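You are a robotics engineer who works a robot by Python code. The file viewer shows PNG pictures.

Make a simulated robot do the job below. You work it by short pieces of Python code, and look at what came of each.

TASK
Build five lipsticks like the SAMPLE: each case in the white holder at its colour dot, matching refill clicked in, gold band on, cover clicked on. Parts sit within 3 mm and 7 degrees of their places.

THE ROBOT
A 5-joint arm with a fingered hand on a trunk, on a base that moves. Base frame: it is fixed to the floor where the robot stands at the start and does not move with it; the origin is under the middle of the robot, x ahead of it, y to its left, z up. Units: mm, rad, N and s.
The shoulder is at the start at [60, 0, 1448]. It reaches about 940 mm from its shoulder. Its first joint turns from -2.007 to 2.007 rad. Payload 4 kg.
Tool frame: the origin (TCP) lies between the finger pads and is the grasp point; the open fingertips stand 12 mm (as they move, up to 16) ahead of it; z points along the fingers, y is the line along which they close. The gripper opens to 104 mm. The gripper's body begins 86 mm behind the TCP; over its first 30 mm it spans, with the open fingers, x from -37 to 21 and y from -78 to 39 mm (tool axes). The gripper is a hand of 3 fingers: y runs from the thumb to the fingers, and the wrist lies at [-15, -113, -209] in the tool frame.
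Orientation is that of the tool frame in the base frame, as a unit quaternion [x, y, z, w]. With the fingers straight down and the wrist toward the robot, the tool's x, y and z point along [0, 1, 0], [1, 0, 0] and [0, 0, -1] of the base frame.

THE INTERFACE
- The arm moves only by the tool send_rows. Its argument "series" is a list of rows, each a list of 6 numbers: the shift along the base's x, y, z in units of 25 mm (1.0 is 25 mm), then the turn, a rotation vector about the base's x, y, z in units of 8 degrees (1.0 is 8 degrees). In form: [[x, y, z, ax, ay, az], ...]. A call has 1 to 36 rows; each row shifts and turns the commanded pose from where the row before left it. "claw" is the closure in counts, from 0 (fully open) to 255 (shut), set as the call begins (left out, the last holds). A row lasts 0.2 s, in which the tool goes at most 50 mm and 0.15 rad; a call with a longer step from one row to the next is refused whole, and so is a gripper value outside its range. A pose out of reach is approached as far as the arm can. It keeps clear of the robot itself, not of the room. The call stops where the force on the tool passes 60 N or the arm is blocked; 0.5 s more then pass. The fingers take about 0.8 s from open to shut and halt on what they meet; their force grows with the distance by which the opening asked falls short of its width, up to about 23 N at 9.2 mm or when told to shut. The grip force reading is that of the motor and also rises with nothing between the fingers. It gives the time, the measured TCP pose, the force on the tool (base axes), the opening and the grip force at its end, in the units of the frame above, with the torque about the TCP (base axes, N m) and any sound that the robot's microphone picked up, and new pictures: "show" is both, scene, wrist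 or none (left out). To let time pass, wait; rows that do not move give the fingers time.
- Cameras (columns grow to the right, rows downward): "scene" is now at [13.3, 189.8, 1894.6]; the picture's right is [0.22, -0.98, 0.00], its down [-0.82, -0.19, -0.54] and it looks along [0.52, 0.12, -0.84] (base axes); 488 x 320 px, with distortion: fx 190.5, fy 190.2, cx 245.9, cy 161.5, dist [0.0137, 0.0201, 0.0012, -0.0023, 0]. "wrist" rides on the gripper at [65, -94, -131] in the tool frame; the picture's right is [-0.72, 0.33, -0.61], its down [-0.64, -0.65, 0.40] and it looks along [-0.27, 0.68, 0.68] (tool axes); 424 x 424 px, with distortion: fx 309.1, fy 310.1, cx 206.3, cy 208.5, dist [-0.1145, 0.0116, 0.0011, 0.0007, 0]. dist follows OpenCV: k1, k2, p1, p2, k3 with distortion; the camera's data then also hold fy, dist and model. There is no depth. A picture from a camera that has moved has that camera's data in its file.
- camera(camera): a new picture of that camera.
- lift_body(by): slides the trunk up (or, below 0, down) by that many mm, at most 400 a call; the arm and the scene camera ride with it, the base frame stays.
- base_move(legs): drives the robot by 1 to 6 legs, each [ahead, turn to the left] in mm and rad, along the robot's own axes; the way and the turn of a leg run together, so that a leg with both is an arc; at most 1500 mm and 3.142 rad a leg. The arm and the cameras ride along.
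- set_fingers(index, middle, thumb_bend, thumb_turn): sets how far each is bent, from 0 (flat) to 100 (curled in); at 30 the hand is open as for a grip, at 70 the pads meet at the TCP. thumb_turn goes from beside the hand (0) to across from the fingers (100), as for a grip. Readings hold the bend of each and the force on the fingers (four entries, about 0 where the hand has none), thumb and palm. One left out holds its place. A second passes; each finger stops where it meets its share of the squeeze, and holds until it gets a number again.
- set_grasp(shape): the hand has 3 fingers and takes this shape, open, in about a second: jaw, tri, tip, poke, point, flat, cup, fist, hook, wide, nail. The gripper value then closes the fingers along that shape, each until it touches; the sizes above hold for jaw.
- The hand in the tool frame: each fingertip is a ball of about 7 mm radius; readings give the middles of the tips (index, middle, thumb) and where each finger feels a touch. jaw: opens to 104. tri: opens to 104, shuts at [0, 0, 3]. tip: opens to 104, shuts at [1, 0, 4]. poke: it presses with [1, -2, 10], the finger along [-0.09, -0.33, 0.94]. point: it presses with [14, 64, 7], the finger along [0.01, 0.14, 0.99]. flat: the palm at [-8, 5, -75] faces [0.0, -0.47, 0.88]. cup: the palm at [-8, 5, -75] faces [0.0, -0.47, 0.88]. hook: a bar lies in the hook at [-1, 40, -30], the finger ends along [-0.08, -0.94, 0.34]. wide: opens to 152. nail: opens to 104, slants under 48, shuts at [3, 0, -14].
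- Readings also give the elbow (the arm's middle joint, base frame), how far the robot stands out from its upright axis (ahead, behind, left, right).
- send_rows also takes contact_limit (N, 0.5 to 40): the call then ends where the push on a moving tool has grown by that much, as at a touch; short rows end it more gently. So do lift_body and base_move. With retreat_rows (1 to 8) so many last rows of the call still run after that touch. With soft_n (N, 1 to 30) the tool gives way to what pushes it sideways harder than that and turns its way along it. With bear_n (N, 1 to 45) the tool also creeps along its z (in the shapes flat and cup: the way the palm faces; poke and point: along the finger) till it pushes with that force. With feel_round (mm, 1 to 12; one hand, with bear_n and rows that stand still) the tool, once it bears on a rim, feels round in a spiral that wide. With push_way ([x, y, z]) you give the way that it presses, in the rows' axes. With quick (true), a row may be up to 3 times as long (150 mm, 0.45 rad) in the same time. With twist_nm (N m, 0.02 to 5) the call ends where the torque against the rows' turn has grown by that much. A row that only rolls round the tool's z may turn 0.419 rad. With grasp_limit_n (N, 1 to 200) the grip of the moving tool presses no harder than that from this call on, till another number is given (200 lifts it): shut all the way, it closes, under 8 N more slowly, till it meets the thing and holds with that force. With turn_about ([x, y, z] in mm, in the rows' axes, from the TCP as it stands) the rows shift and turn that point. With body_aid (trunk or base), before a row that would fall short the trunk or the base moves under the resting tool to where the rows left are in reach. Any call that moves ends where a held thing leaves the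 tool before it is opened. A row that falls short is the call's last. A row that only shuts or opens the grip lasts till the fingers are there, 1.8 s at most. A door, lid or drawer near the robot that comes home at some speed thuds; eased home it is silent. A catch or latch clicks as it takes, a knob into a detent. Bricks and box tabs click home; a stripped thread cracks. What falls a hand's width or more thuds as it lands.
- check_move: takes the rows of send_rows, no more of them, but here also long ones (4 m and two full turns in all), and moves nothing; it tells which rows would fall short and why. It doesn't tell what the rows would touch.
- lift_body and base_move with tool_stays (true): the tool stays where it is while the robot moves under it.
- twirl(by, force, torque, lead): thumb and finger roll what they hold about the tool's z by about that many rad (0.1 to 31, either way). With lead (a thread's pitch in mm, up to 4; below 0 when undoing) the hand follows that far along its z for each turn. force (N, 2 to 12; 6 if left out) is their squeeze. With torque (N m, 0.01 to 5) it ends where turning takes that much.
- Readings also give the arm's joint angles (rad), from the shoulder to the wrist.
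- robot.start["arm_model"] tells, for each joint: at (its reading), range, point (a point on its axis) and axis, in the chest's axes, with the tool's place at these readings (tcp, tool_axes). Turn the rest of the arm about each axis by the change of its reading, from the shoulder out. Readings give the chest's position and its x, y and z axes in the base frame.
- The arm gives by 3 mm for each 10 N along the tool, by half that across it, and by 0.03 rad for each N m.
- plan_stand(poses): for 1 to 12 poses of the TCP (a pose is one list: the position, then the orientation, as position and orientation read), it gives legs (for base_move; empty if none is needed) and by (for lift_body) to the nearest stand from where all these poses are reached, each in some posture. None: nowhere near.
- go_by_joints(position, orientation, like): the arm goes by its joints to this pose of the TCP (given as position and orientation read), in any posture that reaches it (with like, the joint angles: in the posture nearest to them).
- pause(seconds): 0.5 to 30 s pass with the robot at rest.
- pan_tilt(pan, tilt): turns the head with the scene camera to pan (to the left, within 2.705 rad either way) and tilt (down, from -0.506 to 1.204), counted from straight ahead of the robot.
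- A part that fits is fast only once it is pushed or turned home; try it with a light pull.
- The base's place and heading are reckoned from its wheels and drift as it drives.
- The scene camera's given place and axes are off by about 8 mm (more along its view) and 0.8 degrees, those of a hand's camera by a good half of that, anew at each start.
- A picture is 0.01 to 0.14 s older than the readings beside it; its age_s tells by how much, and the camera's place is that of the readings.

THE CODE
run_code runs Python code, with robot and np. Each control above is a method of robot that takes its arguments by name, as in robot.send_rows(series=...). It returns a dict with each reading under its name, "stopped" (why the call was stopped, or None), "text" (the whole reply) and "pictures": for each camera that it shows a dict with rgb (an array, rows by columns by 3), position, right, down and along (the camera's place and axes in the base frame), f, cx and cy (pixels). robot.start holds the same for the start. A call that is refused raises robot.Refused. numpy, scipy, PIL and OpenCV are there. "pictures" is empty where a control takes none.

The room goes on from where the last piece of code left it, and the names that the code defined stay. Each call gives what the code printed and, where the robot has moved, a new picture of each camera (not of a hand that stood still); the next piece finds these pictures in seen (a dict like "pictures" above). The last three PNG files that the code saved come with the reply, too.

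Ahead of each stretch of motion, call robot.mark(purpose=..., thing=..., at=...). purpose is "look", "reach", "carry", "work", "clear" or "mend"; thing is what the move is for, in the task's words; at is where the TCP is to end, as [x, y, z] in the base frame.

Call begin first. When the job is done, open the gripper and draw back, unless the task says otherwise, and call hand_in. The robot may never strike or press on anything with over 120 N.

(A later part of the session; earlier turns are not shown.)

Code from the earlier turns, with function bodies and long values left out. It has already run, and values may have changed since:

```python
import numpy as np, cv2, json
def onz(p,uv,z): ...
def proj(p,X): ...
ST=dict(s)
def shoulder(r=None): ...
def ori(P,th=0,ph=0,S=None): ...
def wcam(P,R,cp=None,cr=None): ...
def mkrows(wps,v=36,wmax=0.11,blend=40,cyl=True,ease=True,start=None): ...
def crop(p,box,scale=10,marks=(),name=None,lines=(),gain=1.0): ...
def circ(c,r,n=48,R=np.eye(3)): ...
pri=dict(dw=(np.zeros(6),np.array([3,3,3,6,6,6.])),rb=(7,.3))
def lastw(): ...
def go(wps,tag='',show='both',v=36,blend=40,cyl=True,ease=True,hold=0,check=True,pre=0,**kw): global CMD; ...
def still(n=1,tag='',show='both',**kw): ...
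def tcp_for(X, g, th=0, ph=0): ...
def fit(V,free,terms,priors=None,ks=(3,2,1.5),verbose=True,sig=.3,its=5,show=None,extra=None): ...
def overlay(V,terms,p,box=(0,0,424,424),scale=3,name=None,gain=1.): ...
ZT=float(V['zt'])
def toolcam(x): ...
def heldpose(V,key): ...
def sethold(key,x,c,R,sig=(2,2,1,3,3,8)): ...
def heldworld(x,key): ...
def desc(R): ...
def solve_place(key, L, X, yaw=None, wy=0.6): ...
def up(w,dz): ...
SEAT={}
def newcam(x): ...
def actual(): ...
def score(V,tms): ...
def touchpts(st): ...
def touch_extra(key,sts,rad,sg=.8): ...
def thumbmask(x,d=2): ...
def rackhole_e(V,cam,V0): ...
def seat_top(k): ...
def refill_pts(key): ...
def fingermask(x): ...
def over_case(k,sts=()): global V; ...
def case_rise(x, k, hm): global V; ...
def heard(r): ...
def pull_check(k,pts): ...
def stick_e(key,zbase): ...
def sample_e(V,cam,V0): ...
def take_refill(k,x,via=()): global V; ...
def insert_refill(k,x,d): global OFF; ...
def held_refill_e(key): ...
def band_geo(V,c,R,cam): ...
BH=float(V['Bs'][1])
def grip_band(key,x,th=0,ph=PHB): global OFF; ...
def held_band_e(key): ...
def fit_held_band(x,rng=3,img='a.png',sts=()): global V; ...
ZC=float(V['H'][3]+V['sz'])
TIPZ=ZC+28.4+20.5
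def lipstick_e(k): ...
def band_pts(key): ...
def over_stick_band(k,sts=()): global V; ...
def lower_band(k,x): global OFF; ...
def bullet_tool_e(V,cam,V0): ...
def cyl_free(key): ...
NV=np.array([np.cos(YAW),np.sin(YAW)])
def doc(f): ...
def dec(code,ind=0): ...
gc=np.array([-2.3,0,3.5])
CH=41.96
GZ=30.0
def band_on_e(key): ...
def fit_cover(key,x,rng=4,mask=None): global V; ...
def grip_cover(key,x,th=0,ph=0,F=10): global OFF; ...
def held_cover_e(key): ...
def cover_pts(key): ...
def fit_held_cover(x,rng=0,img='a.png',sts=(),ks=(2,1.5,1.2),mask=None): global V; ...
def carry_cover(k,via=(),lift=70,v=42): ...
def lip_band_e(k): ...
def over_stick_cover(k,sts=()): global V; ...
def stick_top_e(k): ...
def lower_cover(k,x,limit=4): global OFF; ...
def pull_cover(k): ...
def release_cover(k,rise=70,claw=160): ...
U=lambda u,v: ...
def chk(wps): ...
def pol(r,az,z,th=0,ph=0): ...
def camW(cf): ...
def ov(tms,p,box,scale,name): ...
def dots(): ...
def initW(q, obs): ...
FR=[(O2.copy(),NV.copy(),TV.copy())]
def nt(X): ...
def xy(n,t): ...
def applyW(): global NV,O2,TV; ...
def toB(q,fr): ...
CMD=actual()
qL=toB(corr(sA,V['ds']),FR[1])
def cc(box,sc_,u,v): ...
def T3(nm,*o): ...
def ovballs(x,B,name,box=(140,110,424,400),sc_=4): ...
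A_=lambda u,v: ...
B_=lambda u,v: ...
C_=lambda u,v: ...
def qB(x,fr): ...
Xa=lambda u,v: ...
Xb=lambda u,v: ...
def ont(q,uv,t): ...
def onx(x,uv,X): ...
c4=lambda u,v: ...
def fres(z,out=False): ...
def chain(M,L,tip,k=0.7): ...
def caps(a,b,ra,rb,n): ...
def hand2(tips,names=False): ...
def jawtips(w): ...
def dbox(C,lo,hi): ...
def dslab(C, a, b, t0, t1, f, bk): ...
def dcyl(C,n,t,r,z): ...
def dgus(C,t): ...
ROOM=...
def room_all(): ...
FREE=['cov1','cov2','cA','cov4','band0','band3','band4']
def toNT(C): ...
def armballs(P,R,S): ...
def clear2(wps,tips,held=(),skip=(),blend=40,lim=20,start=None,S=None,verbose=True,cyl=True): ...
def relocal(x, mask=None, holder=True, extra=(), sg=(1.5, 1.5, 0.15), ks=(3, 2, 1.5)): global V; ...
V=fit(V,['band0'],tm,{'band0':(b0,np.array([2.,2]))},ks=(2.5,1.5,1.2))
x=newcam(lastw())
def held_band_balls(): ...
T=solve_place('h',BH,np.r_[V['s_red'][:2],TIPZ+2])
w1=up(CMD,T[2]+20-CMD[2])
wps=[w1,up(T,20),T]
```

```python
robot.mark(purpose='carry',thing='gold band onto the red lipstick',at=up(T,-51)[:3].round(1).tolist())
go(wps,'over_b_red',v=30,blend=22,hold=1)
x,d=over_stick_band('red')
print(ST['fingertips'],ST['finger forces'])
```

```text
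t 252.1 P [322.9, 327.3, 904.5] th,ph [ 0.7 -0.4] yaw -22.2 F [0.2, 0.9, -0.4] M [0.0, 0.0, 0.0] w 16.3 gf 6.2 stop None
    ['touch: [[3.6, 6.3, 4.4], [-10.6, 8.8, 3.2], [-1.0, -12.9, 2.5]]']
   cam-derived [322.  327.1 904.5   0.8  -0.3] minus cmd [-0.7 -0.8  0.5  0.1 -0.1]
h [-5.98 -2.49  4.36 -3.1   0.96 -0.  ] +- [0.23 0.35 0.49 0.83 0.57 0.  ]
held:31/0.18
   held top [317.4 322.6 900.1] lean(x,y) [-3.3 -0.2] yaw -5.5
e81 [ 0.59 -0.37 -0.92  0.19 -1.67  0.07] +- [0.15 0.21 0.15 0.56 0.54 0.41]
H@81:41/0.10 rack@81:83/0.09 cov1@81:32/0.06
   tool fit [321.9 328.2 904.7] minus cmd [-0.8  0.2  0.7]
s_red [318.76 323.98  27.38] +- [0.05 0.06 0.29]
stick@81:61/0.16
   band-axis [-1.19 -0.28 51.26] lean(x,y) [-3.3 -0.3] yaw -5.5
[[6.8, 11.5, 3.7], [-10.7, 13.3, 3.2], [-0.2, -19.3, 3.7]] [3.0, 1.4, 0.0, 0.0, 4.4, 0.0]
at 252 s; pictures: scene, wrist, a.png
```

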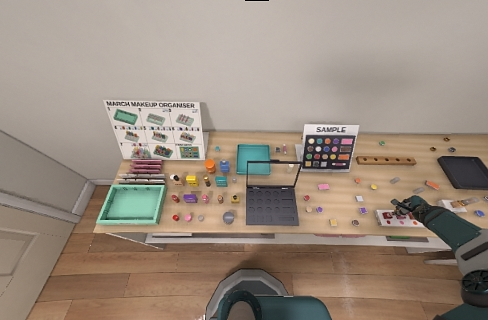

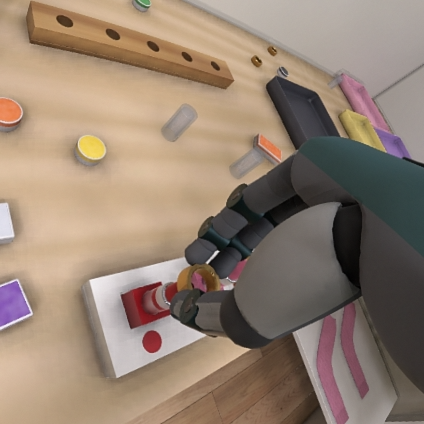

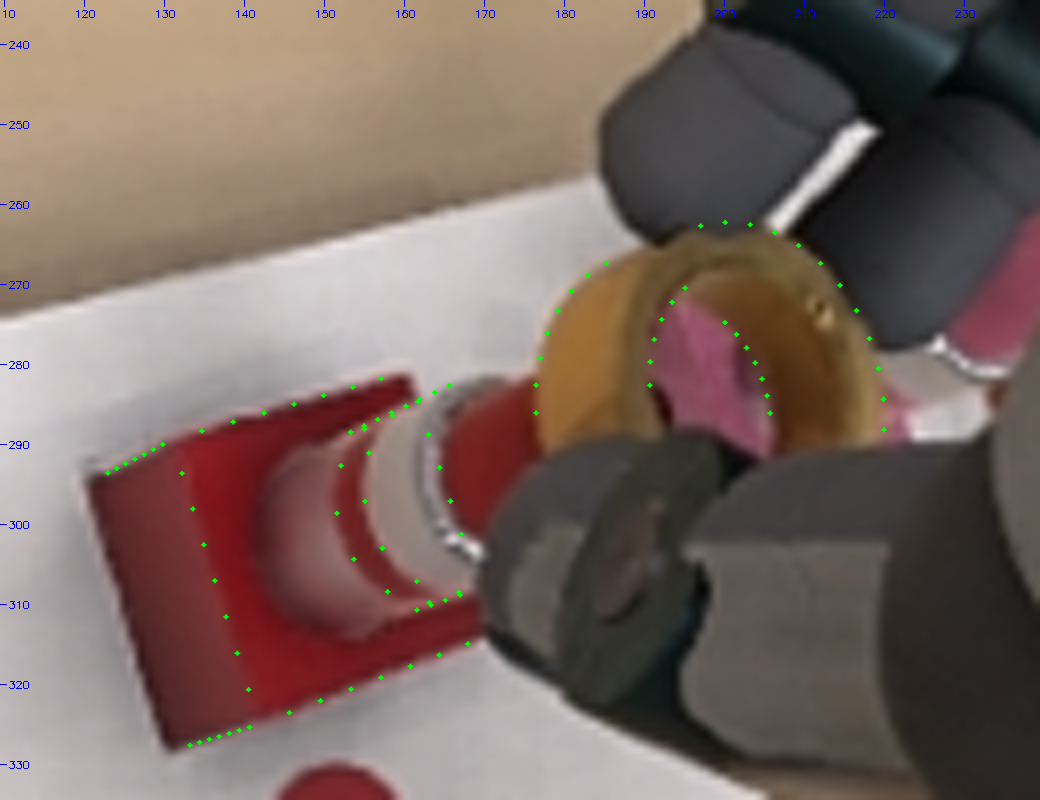

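```python
Tt=solve_place('h',BH,np.r_[V['s_red'][:2],ZC])
clear2([Tt],ST['fingertips'],skip=('bench',),start=up(Tt,45))
x=lower_band('red',x)
```

```text
plan [323.4 328.7 853.2] [-0.7 -3.3] lean(x,y) [-0.  0.] yaw -3.1
   clearance {'case_pink': (15.4, 'middle'), 'stick_pink': (13.3, 'middle'), 'case_red': (3.6, 'middletip'), 'stick_red': (1.3, 'middletip')}
   plan [323.4 328.7 898.1] [-0.7 -3.3] lean(x,y) [-0.  0.] yaw -3.1
t 255.6 P [324.1, 329.0, 851.5] th,ph [-0.8 -3.2] yaw -19.7 F [-0.6, -0.3, 2.4] M [-0.03, -0.01, 0.04] w 15.7 gf 5.9 stop stopped in row 14: the force on the tool changed by as much as was asked; the commanded pose now lies on the row's line, as far along as the tool got
    ['touch: [[2.8, 6.4, 4.7], [-9.1, 10.2, 6.7], [-1.9, -13.5, 2.8]]', "stopped in row 14: the force on the tool changed by as much as was asked; the commanded pose now lies on the row's line, as far along as the tool got"]
   ff [2.7, 3.6, 0.0, 0.1, 4.7, 0.0]
   cam-derived [324.3 328.4 852.2  -0.8  -3.2] minus cmd [ 0.3 -0.2  3.8  0.1 -0. ]
   gap to case top (if no slip) -1.3 []
at 256 s; pictures: scene, wrist, a.png
```

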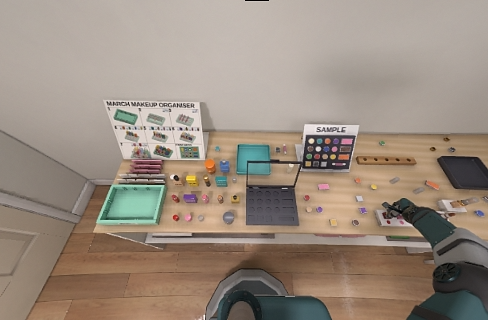

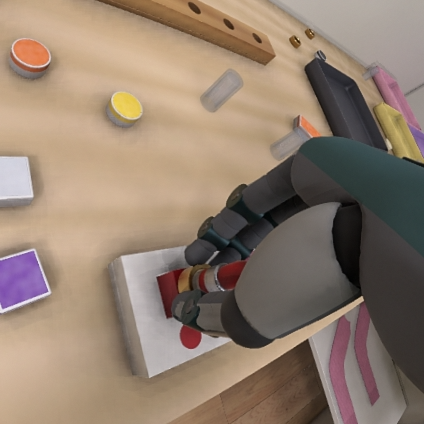

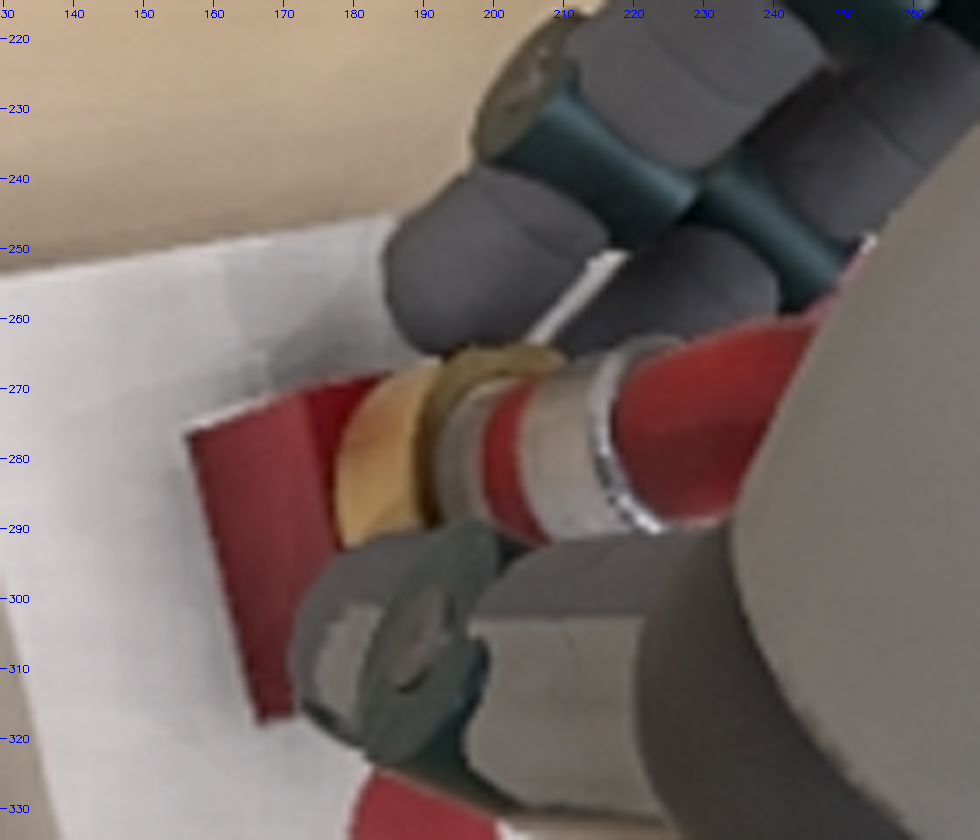

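```python
SEAT['red']=2
for th in (-16,-8,0,8,16):
    for ph in (0,6):
        Pg=np.r_[tcp_for(np.r_[V['cA'],ZT+GZ],gc,th,ph),th,ph]
        print(th,ph,end=''); clear2([Pg],jawtips(36),start=up(Pg,60),skip=('bench','cA'),lim=22)
```

```text
-16 0   clearance {'teal tray': (14.5, 'middletip'), 'blue': (0.9, 'middle'), 'tealbox': (-3.8, 'index')}
-16 6   clearance {'teal tray': (14.9, 'middletip'), 'blue': (3.5, 'middle'), 'tealbox': (-7.0, 'index'), 'yellow': (18.5, 'thumb')}
-8 0   clearance {'teal tray': (9.1, 'middle'), 'blue': (2.3, 'middle'), 'tealbox': (6.9, 'index')}
-8 6   clearance {'teal tray': (11.0, 'middle'), 'blue': (6.1, 'middle'), 'tealbox': (2.8, 'index'), 'yellow': (20.7, 'thumb')}
0 0   clearance {'lid': (21.7, 'palm'), 'teal tray': (4.6, 'middle'), 'blue': (9.3, 'index'), 'tealbox': (17.7, 'indextip')}
0 6   clearance {'lid': (21.9, 'palm'), 'teal tray': (7.4, 'middle'), 'blue': (13.3, 'index'), 'tealbox': (14.6, 'index'), 'yellow': (21.8, 'thumb')}
8 0   clearance {'lid': (8.4, 'palm'), 'teal tray': (2.9, 'middle'), 'blue': (15.3, 'index')}
8 6   clearance {'lid': (8.4, 'palm'), 'teal tray': (6.4, 'middle'), 'blue': (17.5, 'index'), 'yellow': (21.5, 'thumb')}
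16 0   clearance {'lid': (-5.6, 'palm'), 'teal tray': (2.2, 'middle'), 'tealbox': (19.4, 'thumbtip')}
16 6   clearance {'lid': (-4.2, 'palm'), 'teal tray': (5.8, 'middle'), 'tealbox': (20.3, 'thumbtip'), 'yellow': (19.9, 'thumb')}
at 256 s; pictures: none, as the robot has not moved
```

```python
S=shoulder(); azN=np.degrees(np.arctan2(NV[1],NV[0]))
def polN(r,az,z,th=0,ph=0): S=shoulder(); return np.r_[S[0]+r*np.cos(np.radians(az+azN)),S[1]+r*np.sin(np.radians(az+azN)),z,th,ph]
GZ=32.5
Pg=np.r_[tcp_for(np.r_[V['cA'],ZT+GZ],gc,1,4),1,4]
B5=np.r_[xy(866,425),805]
def seeB(w):
    q=wcam(w[:3],ori(w[:3],w[3],w[4])); u=proj(q,B5)[0]; c=toNT(q['position'][None])[0]
    L=np.linspace(c,[866,425,809],300); O=room_all()
    occ={k:round(float(O[k](L).min()),1) for k in ('board','gusL','cream','lid')}
    print(nt(w),w[2],'pix',u.round(),'cam',c.round(),occ)
for w in (polN(480,-5,925),polN(480,5,925),polN(480,14,925),polN(560,14,915,1,4),up(Pg,70),up(Pg,30),Pg): seeB(w)
w1=up(CMD,62)
wps=[polN(520,-30,935),polN(470,-8,930),polN(500,13,920,1,4),up(Pg,75),up(Pg,30)]
clear2(wps,jawtips(36),start=w1,blend=60)
print(len(mkrows(wps,v=45,blend=60,start=w1)))
```

```text
[423.  605.4] 925.0 pix [290. 138.] cam [ 337.  681. 1056.] {'board': 12.9, 'gusL': 3.3, 'cream': 32.2, 'lid': -4.3}
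[423.  689.1] 925.0 pix [338. 202.] cam [ 325.  749. 1056.] {'board': 27.8, 'gusL': 8.5, 'cream': 28.4, 'lid': -4.4}
[410.5 763.4] 925.0 pix [375. 262.] cam [ 305.  807. 1056.] {'board': 38.1, 'gusL': 12.0, 'cream': 29.8, 'lid': -4.3}
[488.2 782.7] 915.0 pix [375. 294.] cam [ 375.  824. 1040.] {'board': 50.4, 'gusL': 16.9, 'cream': 45.5, 'lid': -4.7}
[582.3 814.1] 906.0329971988169 pix [389. 348.] cam [ 468.  854. 1031.] {'board': 68.3, 'gusL': 24.7, 'cream': 76.0, 'lid': -4.9}
[582.3 814.1] 866.0329971988169 pix [413. 343.] cam [468. 854. 991.] {'board': 73.1, 'gusL': 24.7, 'cream': 73.1, 'lid': -4.4}
[582.3 814.1] 836.0329971988169 pix [431. 338.] cam [468. 854. 961.] {'board': 76.9, 'gusL': 24.7, 'cream': 72.7, 'lid': -4.4}
   clearance {'blue': (13.6, 'index'), 'tealbox': (18.1, 'indextip'), 'stick_red': (17.4, 'middletip'), 'cA': (16.1, 'thumbtip')}
20
at 256 s; pictures: none, as the robot has not moved
```

```python
robot.mark(purpose='clear',thing='gold band on the red case',at=w1[:3].round(1).tolist())
go([w1],'rel_band_red',show='wrist',pre=1,claw=165,v=30)
xa=lastw()
robot.mark(purpose='reach',thing='cover for the red lipstick',at=Pg[:3].round(1).tolist())
wps=[polN(520,-30,935),polN(470,-8,930),polN(500,13,920,1,4),up(Pg,75),up(Pg,34)]
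go(wps,'pre_cA',v=42,blend=60,hold=1)
x=newcam(lastw())
crop(xa['p'],(80,230,260,380),6,name='b.png')
FREE_c=V['cA'].copy()
tm=fit_cover('cA',x,rng=9); print(V['cA']-FREE_c,nt(V['cA']))
```

```text
t 257.8 P [323.1, 329.1, 913.3] th,ph [-0.8 -3.2] yaw -19.7 F [1.0, 0.0, -0.4] M [0.01, -0.04, -0.03] w 36.0 gf 0.1 stop None
   cam-derived [324.  329.3 913.8  -0.8  -3.3] minus cmd [ 0.   0.7  0.7  0.1 -0.1]
t 262.5 P [150.4, 1005.7, 871.3] th,ph [1.2 3.9] yaw 39.0 F [-0.2, 0.0, 0.5] M [-0.01, -0.02, -0.02] w 36.0 gf 0.1 stop None
   cam-derived [ 150.4 1005.8  870.4    1.2    3.9] minus cmd [-0.7  0.7  0.3  0.2 -0.1]
   coarse cA [4. 3.] 3.9
cA [ 156.32 1006.91] +- [0.09 0.06]
c@83:26/0.14
[3.64432966 3.47041569] [587.8 813.4]
at 263 s; pictures: scene, wrist, b.png, a.png
```

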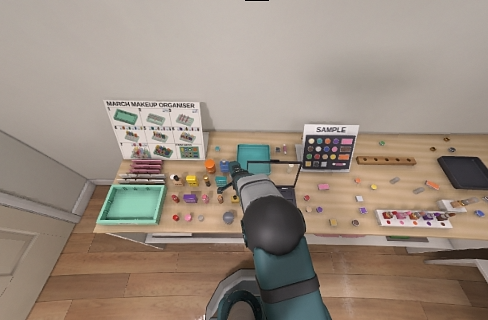

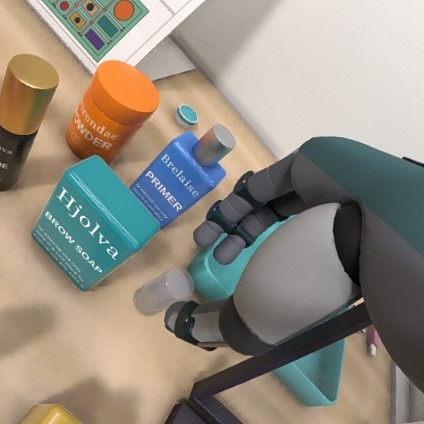

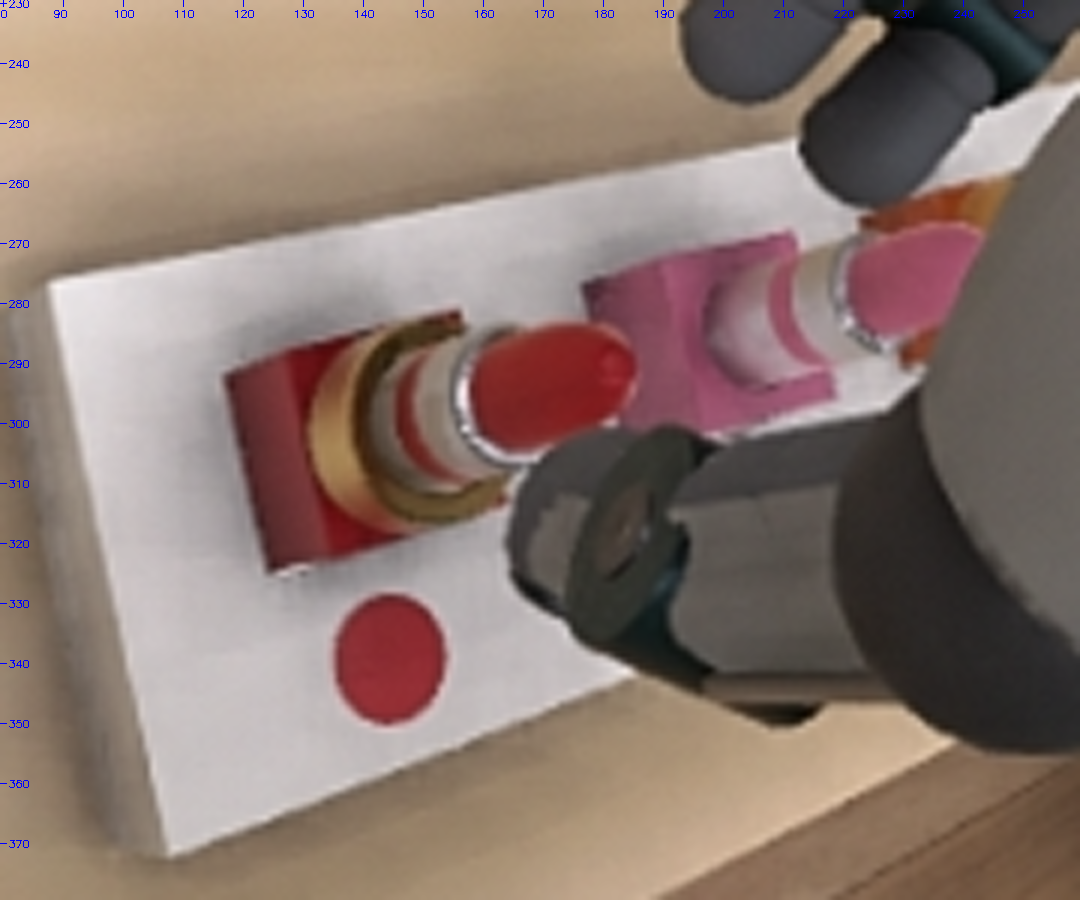

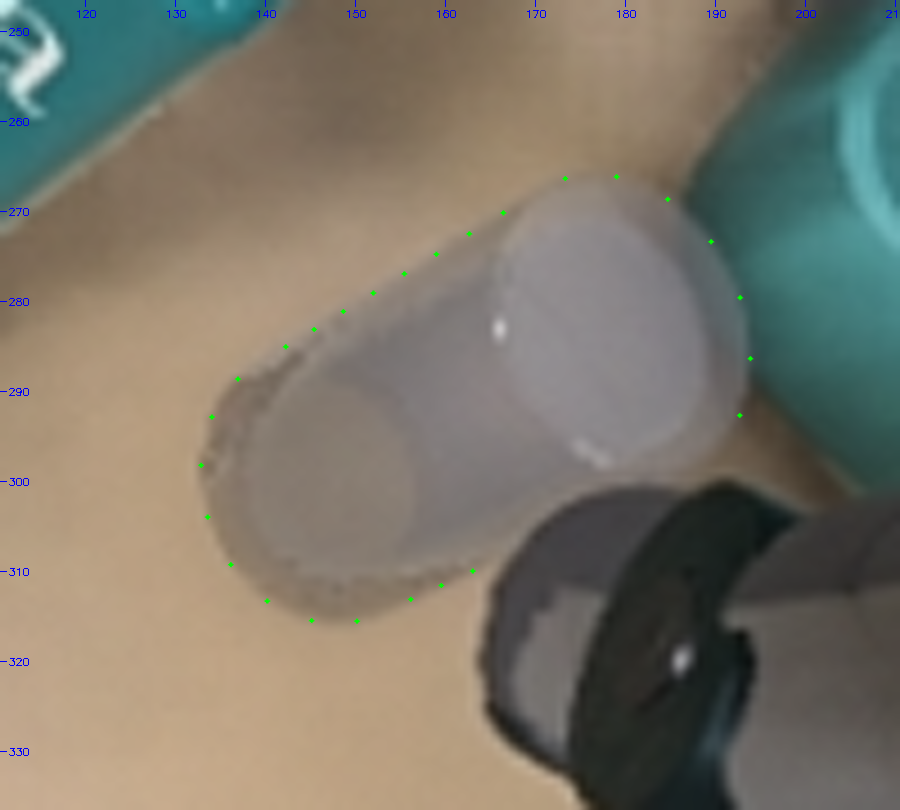

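```python
qx=toB(x['cf'](V),FR[-1])
crop(x['p'],(120,110,300,320),5,name='a.png',gain=1.2)
for z in (815,820,826,832): print(z,'rim corner',onz(qx,np.array([205,262.]),z).round(), onz(qL,np.array([236.2,172.0]),z).round())
print('tray base',onz(qx,np.array([187,269.]),800).round(),'blue front right base',onz(qx,np.array([160,231.]),800).round(),'teal box base',onz(qx,np.array([87,291.]),800).round(),onz(qx,np.array([128,258.]),800).round())
print('lid hinge',onz(qx,np.array([192,392.]),818).round())
```

```text
815 rim corner [641. 799. 815.] [636. 803. 815.]
820 rim corner [637. 801. 820.] [633. 803. 820.]
826 rim corner [631. 803. 826.] [630. 802. 826.]
832 rim corner [625. 805. 832.] [627. 802. 832.]
tray base [635. 804. 800.] blue front right base [641. 842. 800.] teal box base [561. 848. 800.] [601. 844. 800.]
lid hinge [554. 758. 818.]
at 263 s; pictures: a.png
```

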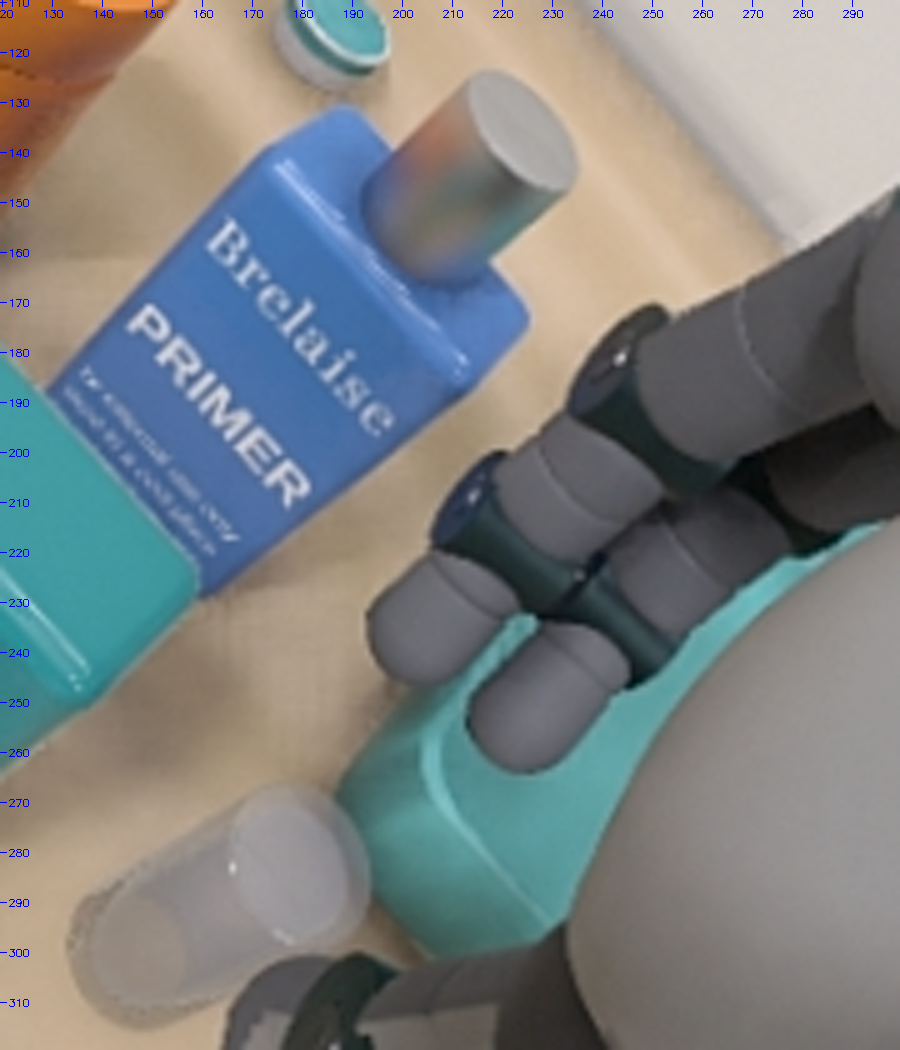

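```python
ROOM['teal tray']=lambda C:dbox(C,(628,627,790),(808,805,828)); ROOM['blue']=lambda C:dbox(C,(640,841,790),(670,889,895)); ROOM['tealbox']=lambda C:dbox(C,(560,844,790),(602,901,890))
Pg=np.r_[tcp_for(np.r_[V['cA'],ZT+GZ],gc,1,4),1,4]
b=clear2([Pg],ST['fingertips'],skip=('bench',),lim=25)
assert min(v[0] for v in b.values())>3.5
x=grip_cover('cA',x,1,4)
sethold('h',x,[*V['cA'],ZT+CH],np.eye(3),sig=(2,2,.6,3,3,.001)); print(V['h'])
ht=fit_held_cover(x,rng=2)
```

```text
clearance {'lid': (20.2, 'palm'), 'teal tray': (6.4, 'middle'), 'blue': (10.7, 'index'), 'tealbox': (10.6, 'index'), 'cA': (5.6, 'indextip')}
   Pg [ 154.7 1008.5  836. ] off [-0.7  0.7  0.3]
t 263.6 P [155.5, 1008.7, 837.0] th,ph [1.2 3.9] yaw 39.0 F [1.1, 0.8, 0.1] M [0.02, 0.02, -0.02] w 36.0 gf 0.1 stop None
   ff [0.1, 0.1, 0.1, 0.0, 0.0, 0.0]
t 265.1 P [155.4, 1008.7, 837.2] th,ph [1.2 3.9] yaw 39.0 F [-0.3, 1.0, 0.4] M [0.03, 0.0, 0.01] w 15.2 gf 10.0 stop None
    ['mean force: [-0.36, -0.1, -0.02]', 'touch: [[3.1, 11.3, 3.8], [-8.0, 10.6, 4.6], [-0.6, -10.7, 2.8]]']
   tips [[6.4, 14.7, 3.7], [-10.2, 14.8, 3.0], [0.5, -14.0, 2.1]] ff [5.8, 3.9, 0.1, 0.0, 8.9, 0.0] bend [64.0, 64.0, 64.0, 100.0]
   cam-derived [ 155.  1009.3  836.8    1.2    3.9] minus cmd [-0.2  1.4  1.1  0.2 -0.1]
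[-2.59772831 -0.15898804 -5.26573956  0.          0.          0.        ]
   coarse h [0.25 1.75] 3.89
h [-1.91  1.75 -6.13  1.44 -0.82 -0.  ] +- [0.26 0.4  0.39 0.4  0.26 0.  ]
held:58/0.20
   held top [ 157.3 1008.6  843. ] bottom [ 156.9 1007.5  801. ] lean(x,y) [0.6 1.5] yaw -0.0
at 265 s; pictures: scene, wrist, a.png
```

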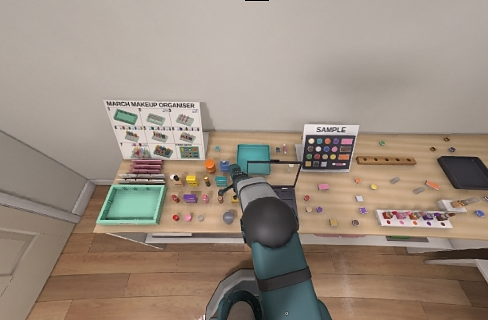

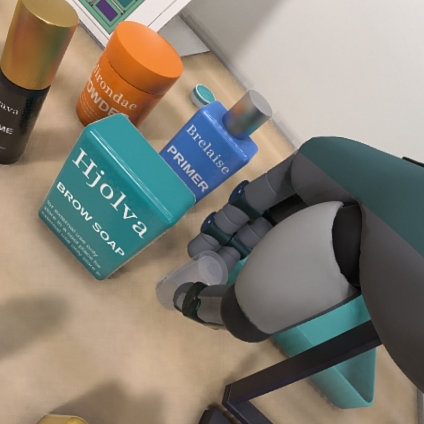

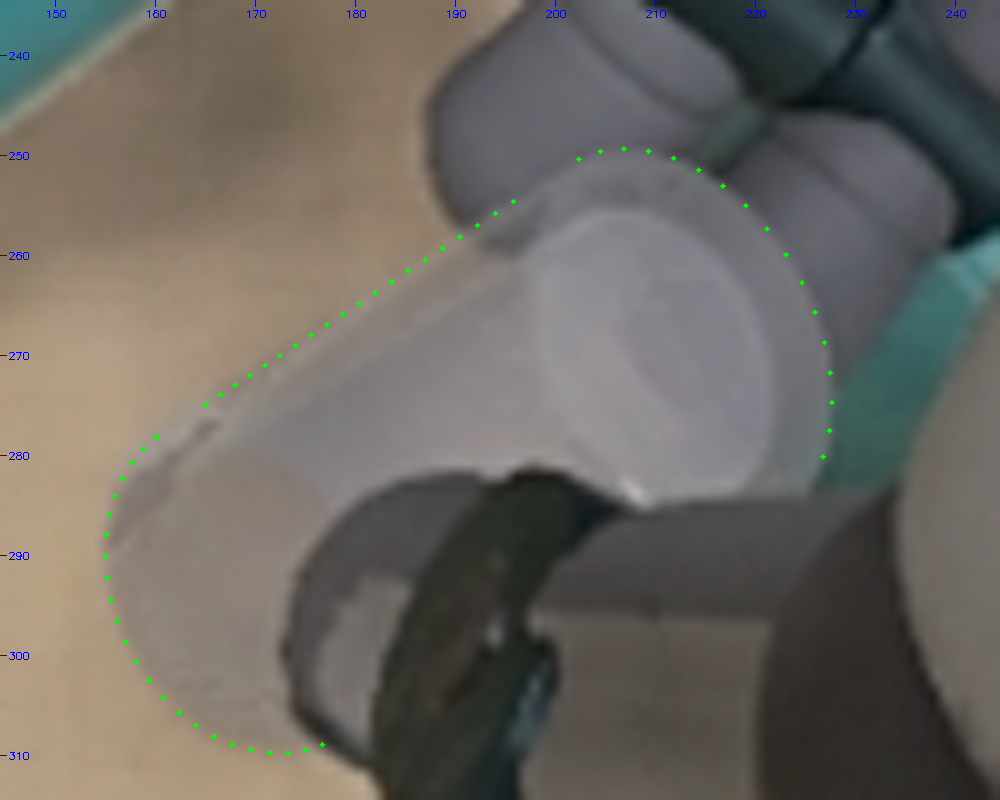

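```python
FREE.remove('cA')
def held_cover_balls():
    c,R=heldpose(V,'h'); return [np.r_[c-R[:,2]*s_,12.5] for s_ in (10,22,33)]
T=solve_place('h',CH,np.r_[V['s_red'][:2],TIPZ+3])
wps=[up(CMD,95),polN(490,13,945,*CMD[3:]),polN(470,-10,950,*T[3:]),polN(560,-36,955,*T[3:]),up(T,26),T]
clear2(wps,ST['fingertips'],held=held_cover_balls(),blend=45,skip=('bench',),lim=25)
print(len(mkrows(wps,v=42,blend=45,start=CMD)))
```

```text
plan [318.6 326.4 927.6] [2.  5.4] lean(x,y) [-0.  0.] yaw -62.8
   clearance {'lid': (19.4, 'palm'), 'teal tray': (8.0, 'middle'), 'blue': (17.7, 'index'), 'tealbox': (9.1, 'index'), 'stick_red': (0.6, 'held')}
23
at 265 s; pictures: none, as the robot has not moved
```

```python
robot.mark(purpose='carry',thing='cover onto the red lipstick',at=up(T,-43)[:3].round(1).tolist())
go(wps,'over_c_red',v=40,blend=45,hold=1)
x,d=over_stick_cover('red')
```

```text
t 270.6 P [319.2, 327.2, 928.7] th,ph [2.2 5.2] yaw -23.8 F [0.8, 0.3, -0.2] M [0.02, -0.02, 0.0] w 13.9 gf 10.5 stop None
    ['touch: [[4.3, 10.1, 4.2], [-8.7, 9.1, 4.4], [0.1, -9.8, 3.1]]']
   cam-derived [319.  327.7 929.4   2.2   5.2] minus cmd [ 0.4  1.3  1.8  0.2 -0.1]
h [-1.87  1.43 -5.96  0.42 -0.91 -0.  ] +- [0.27 0.4  0.4  0.42 0.31 0.  ]
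held:42/0.24
   held top [318.9 325.4 935.4] bottom [319.5 325.2 893.4] lean(x,y) [-0.9  0.3] yaw -62.9
e85 [ 1.1  -0.55 -0.09  0.69 -0.97  0.12] +- [0.16 0.22 0.14 0.53 0.55 0.43]
H@85:54/0.07 rack@85:84/0.09 cov1@85:32/0.07
   tool fit [318.4 327.2 930.5] minus cmd [-0.2  0.8  2.9]
ax [319.32 324.57  28.26] +- [0.12 0.16 0.27]
stick@85:41/0.22
   cover bottom - axis [-0.36  0.13  5.73] lean(x,y) [-0.9  0.2] yaw -62.9 ax-s [0.56 0.59]
at 271 s; pictures: scene, wrist, a.png
```

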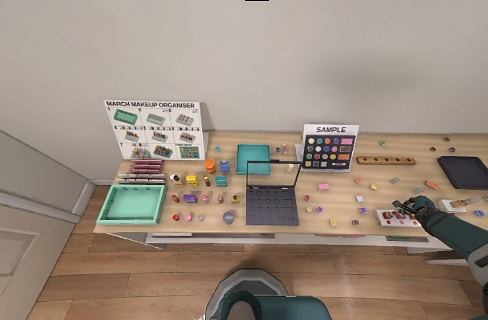

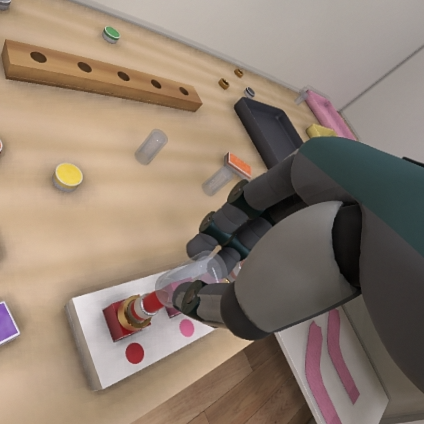

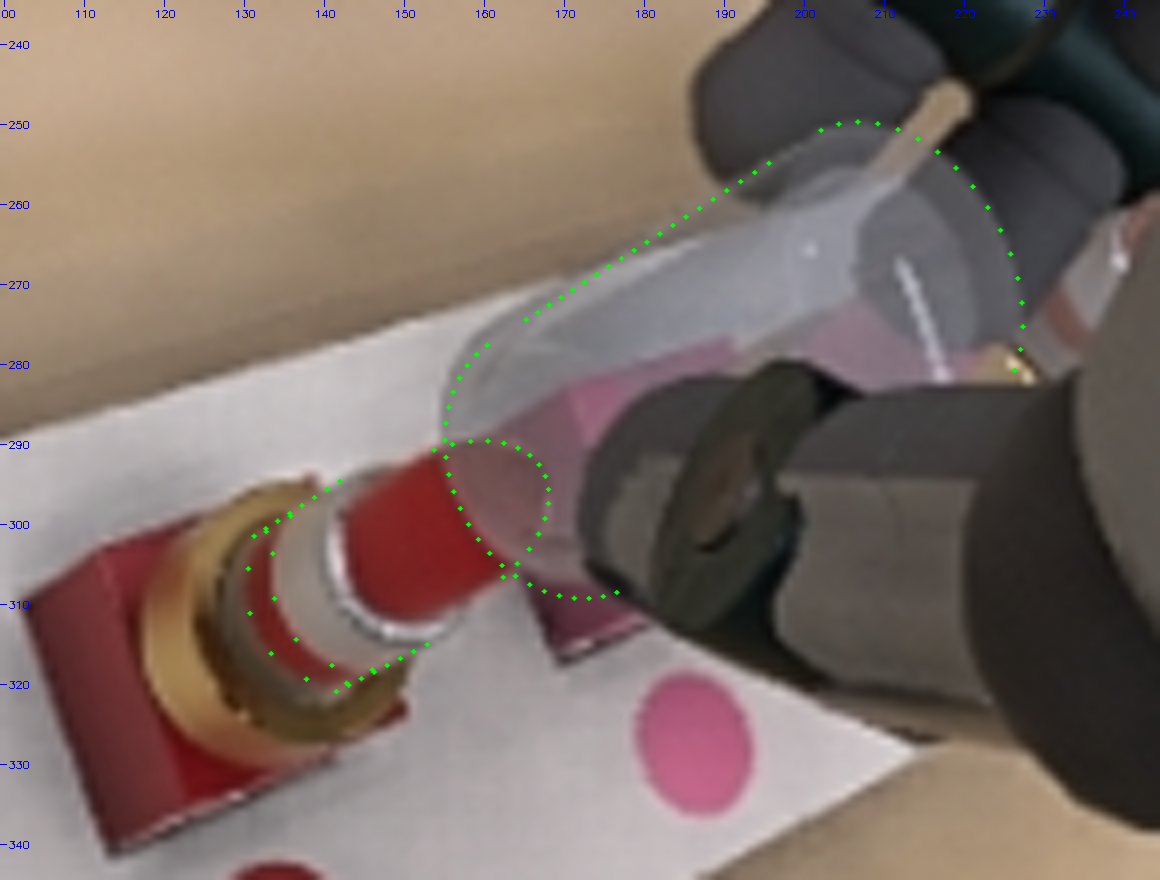

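```python
def refit_cover(x,tr=(-3,-1.5,0,1.5,3)):
    global V
    m=thumbmask(x,1); ht=[('held',x['p'],toolcam(x),held_cover_e('h'),m)]; res=[]
    h0=V['h'].copy(); ex=touch_extra('h',[x['r']],10.9,1.0)
    pr=dict(pri); pr['h']=(pri['h'][0],np.array([1.5,1.5,.5,3,3,.001]))
    for a in tr:
        for b_ in (-1.5,0,1.5):
            U_=dict(V); U_['h']=h0+[0,0,0,a,b_,0]
            U_=fit(U_,['h'],ht,pr,ks=(1.5,1.2),extra=ex,verbose=False); res.append((round(score(U_,ht),3),U_['h']))
    res.sort(key=lambda a:-a[0])
    for s_,h in res[:3]+res[-1:]: print(s_,h.round(2))
    V['h']=res[0][1]; c,R=heldworld(x,'h'); print('   bottom - axis',((c-R[:,2]*CH)-np.r_[V['ax'][:2],TIPZ]).round(2),desc(R))
    overlay(V,ht,x['p'],(145,240,235,320),12,'a.png',gain=1.0)
refit_cover(x)
```

```text
5.096 [-1.77  1.21 -6.11 -0.92  0.44  0.  ]
5.083 [-1.65  1.16 -6.19 -0.97  0.34  0.  ]
5.047 [-1.9   1.34 -5.92 -0.71 -0.15 -0.  ]
3.985 [-1.4   0.76 -5.92 -3.92 -3.46 -0.  ]
   bottom - axis [0.76 0.82 5.9 ] lean(x,y) [-2.7 -0.5] yaw -62.8
at 271 s; pictures: a.png
```

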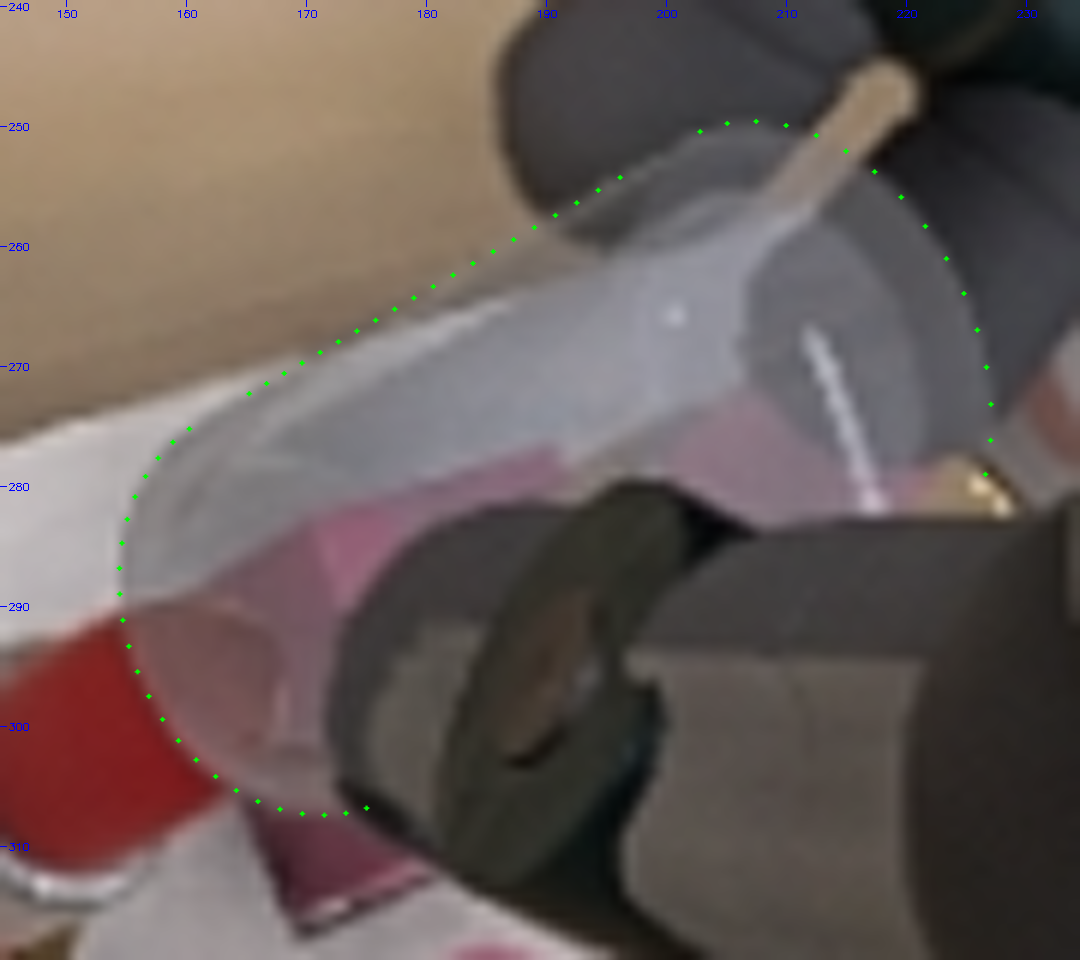

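```python
x2=lower_cover('red',x)
```

```text
plan [319.2 326.6 921.7] [0.8 3. ] lean(x,y) [-0.  0.] yaw -61.2
t 273.7 P [320.2, 325.7, 887.0] th,ph [0.8 3.1] yaw -22.2 F [0.2, -0.2, 2.0] M [-0.02, 0.0, -0.02] w 15.1 gf 10.5 stop stopped in row 13: the force on the tool changed by as much as was asked; the commanded pose now lies on the row's line, as far along as the tool got
    ['touch: [[4.7, 9.7, 2.9], [-7.9, 10.1, 3.6], [-0.5, -10.5, 2.9]]', 'heard: snap', "stopped in row 13: the force on the tool changed by as much as was asked; the commanded pose now lies on the row's line, as far along as the tool got"]
   ff [6.0, 4.5, 0.1, 0.1, 9.2, 0.0]
   cam-derived [320.8 326.8 886.2   0.7   3.1] minus cmd [1.5 0.7 8.  0.1 0. ]
   gap to band top (if no slip) 1.4 ['heard: snap']
at 274 s; pictures: scene, wrist, a.png
```

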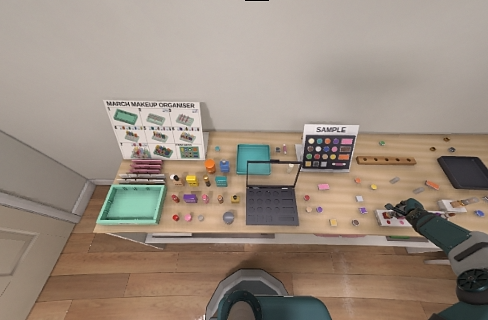

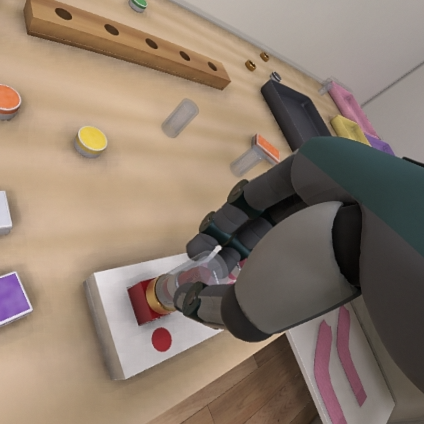

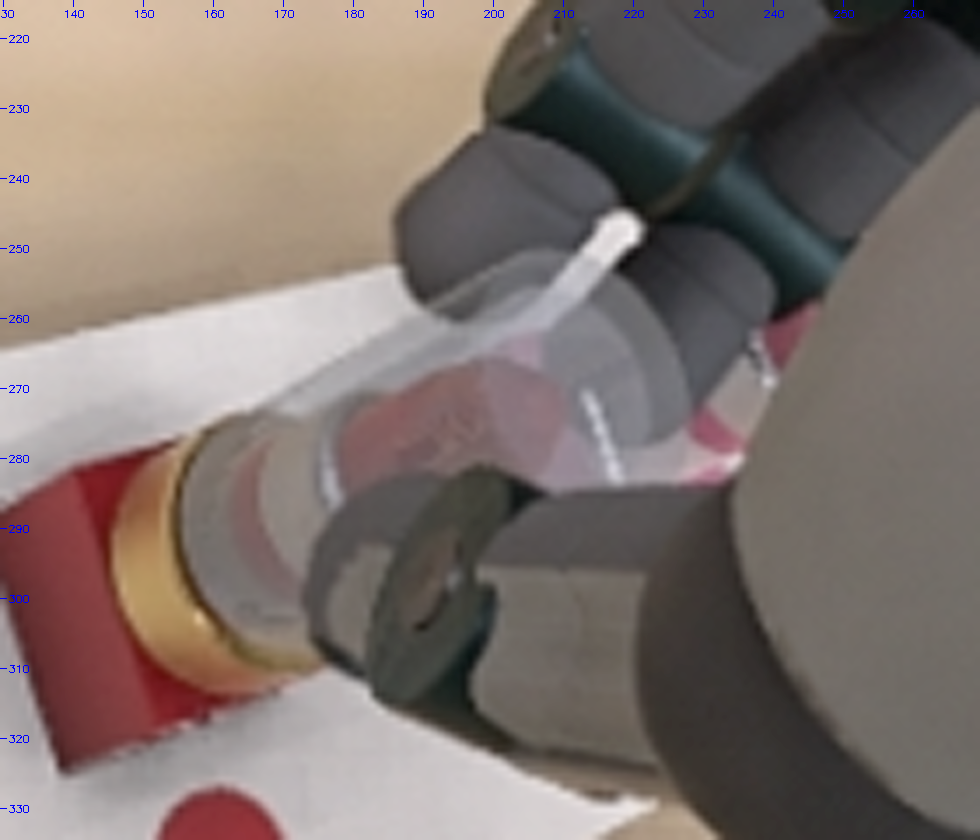

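```python
SEAT['red']=3
CMD[2]=actual()[2]-0.8
pull_cover('red')
```

```text
t 274.5 P [317.9, 326.0, 888.6] th,ph [0.7 2.9] yaw -22.3 F [0.2, 0.2, -0.4] M [-0.01, -0.04, 0.01] w 15.1 gf 9.8 stop None
    ['touch: [[4.1, 10.2, 2.6], [-7.8, 9.7, 4.2], [0.2, -9.9, 3.0]]']
   ff [6.0, 4.4, 0.0, 0.1, 9.1, 0.0]
   cam-derived [318.7 326.3 888.2   0.7   3. ] minus cmd [-0.7  0.3 -1.2  0.1 -0.1]
   case rise (score,mm) [(np.float64(6.28), 0.9), (np.float64(6.27), 0.97)]
   case rise (score,mm) [(np.float64(5.83), 1.02), (np.float64(6.11), 2.92)]
   rise 2.0 hand 2.9
at 274 s; pictures: scene, wrist, a.png
```

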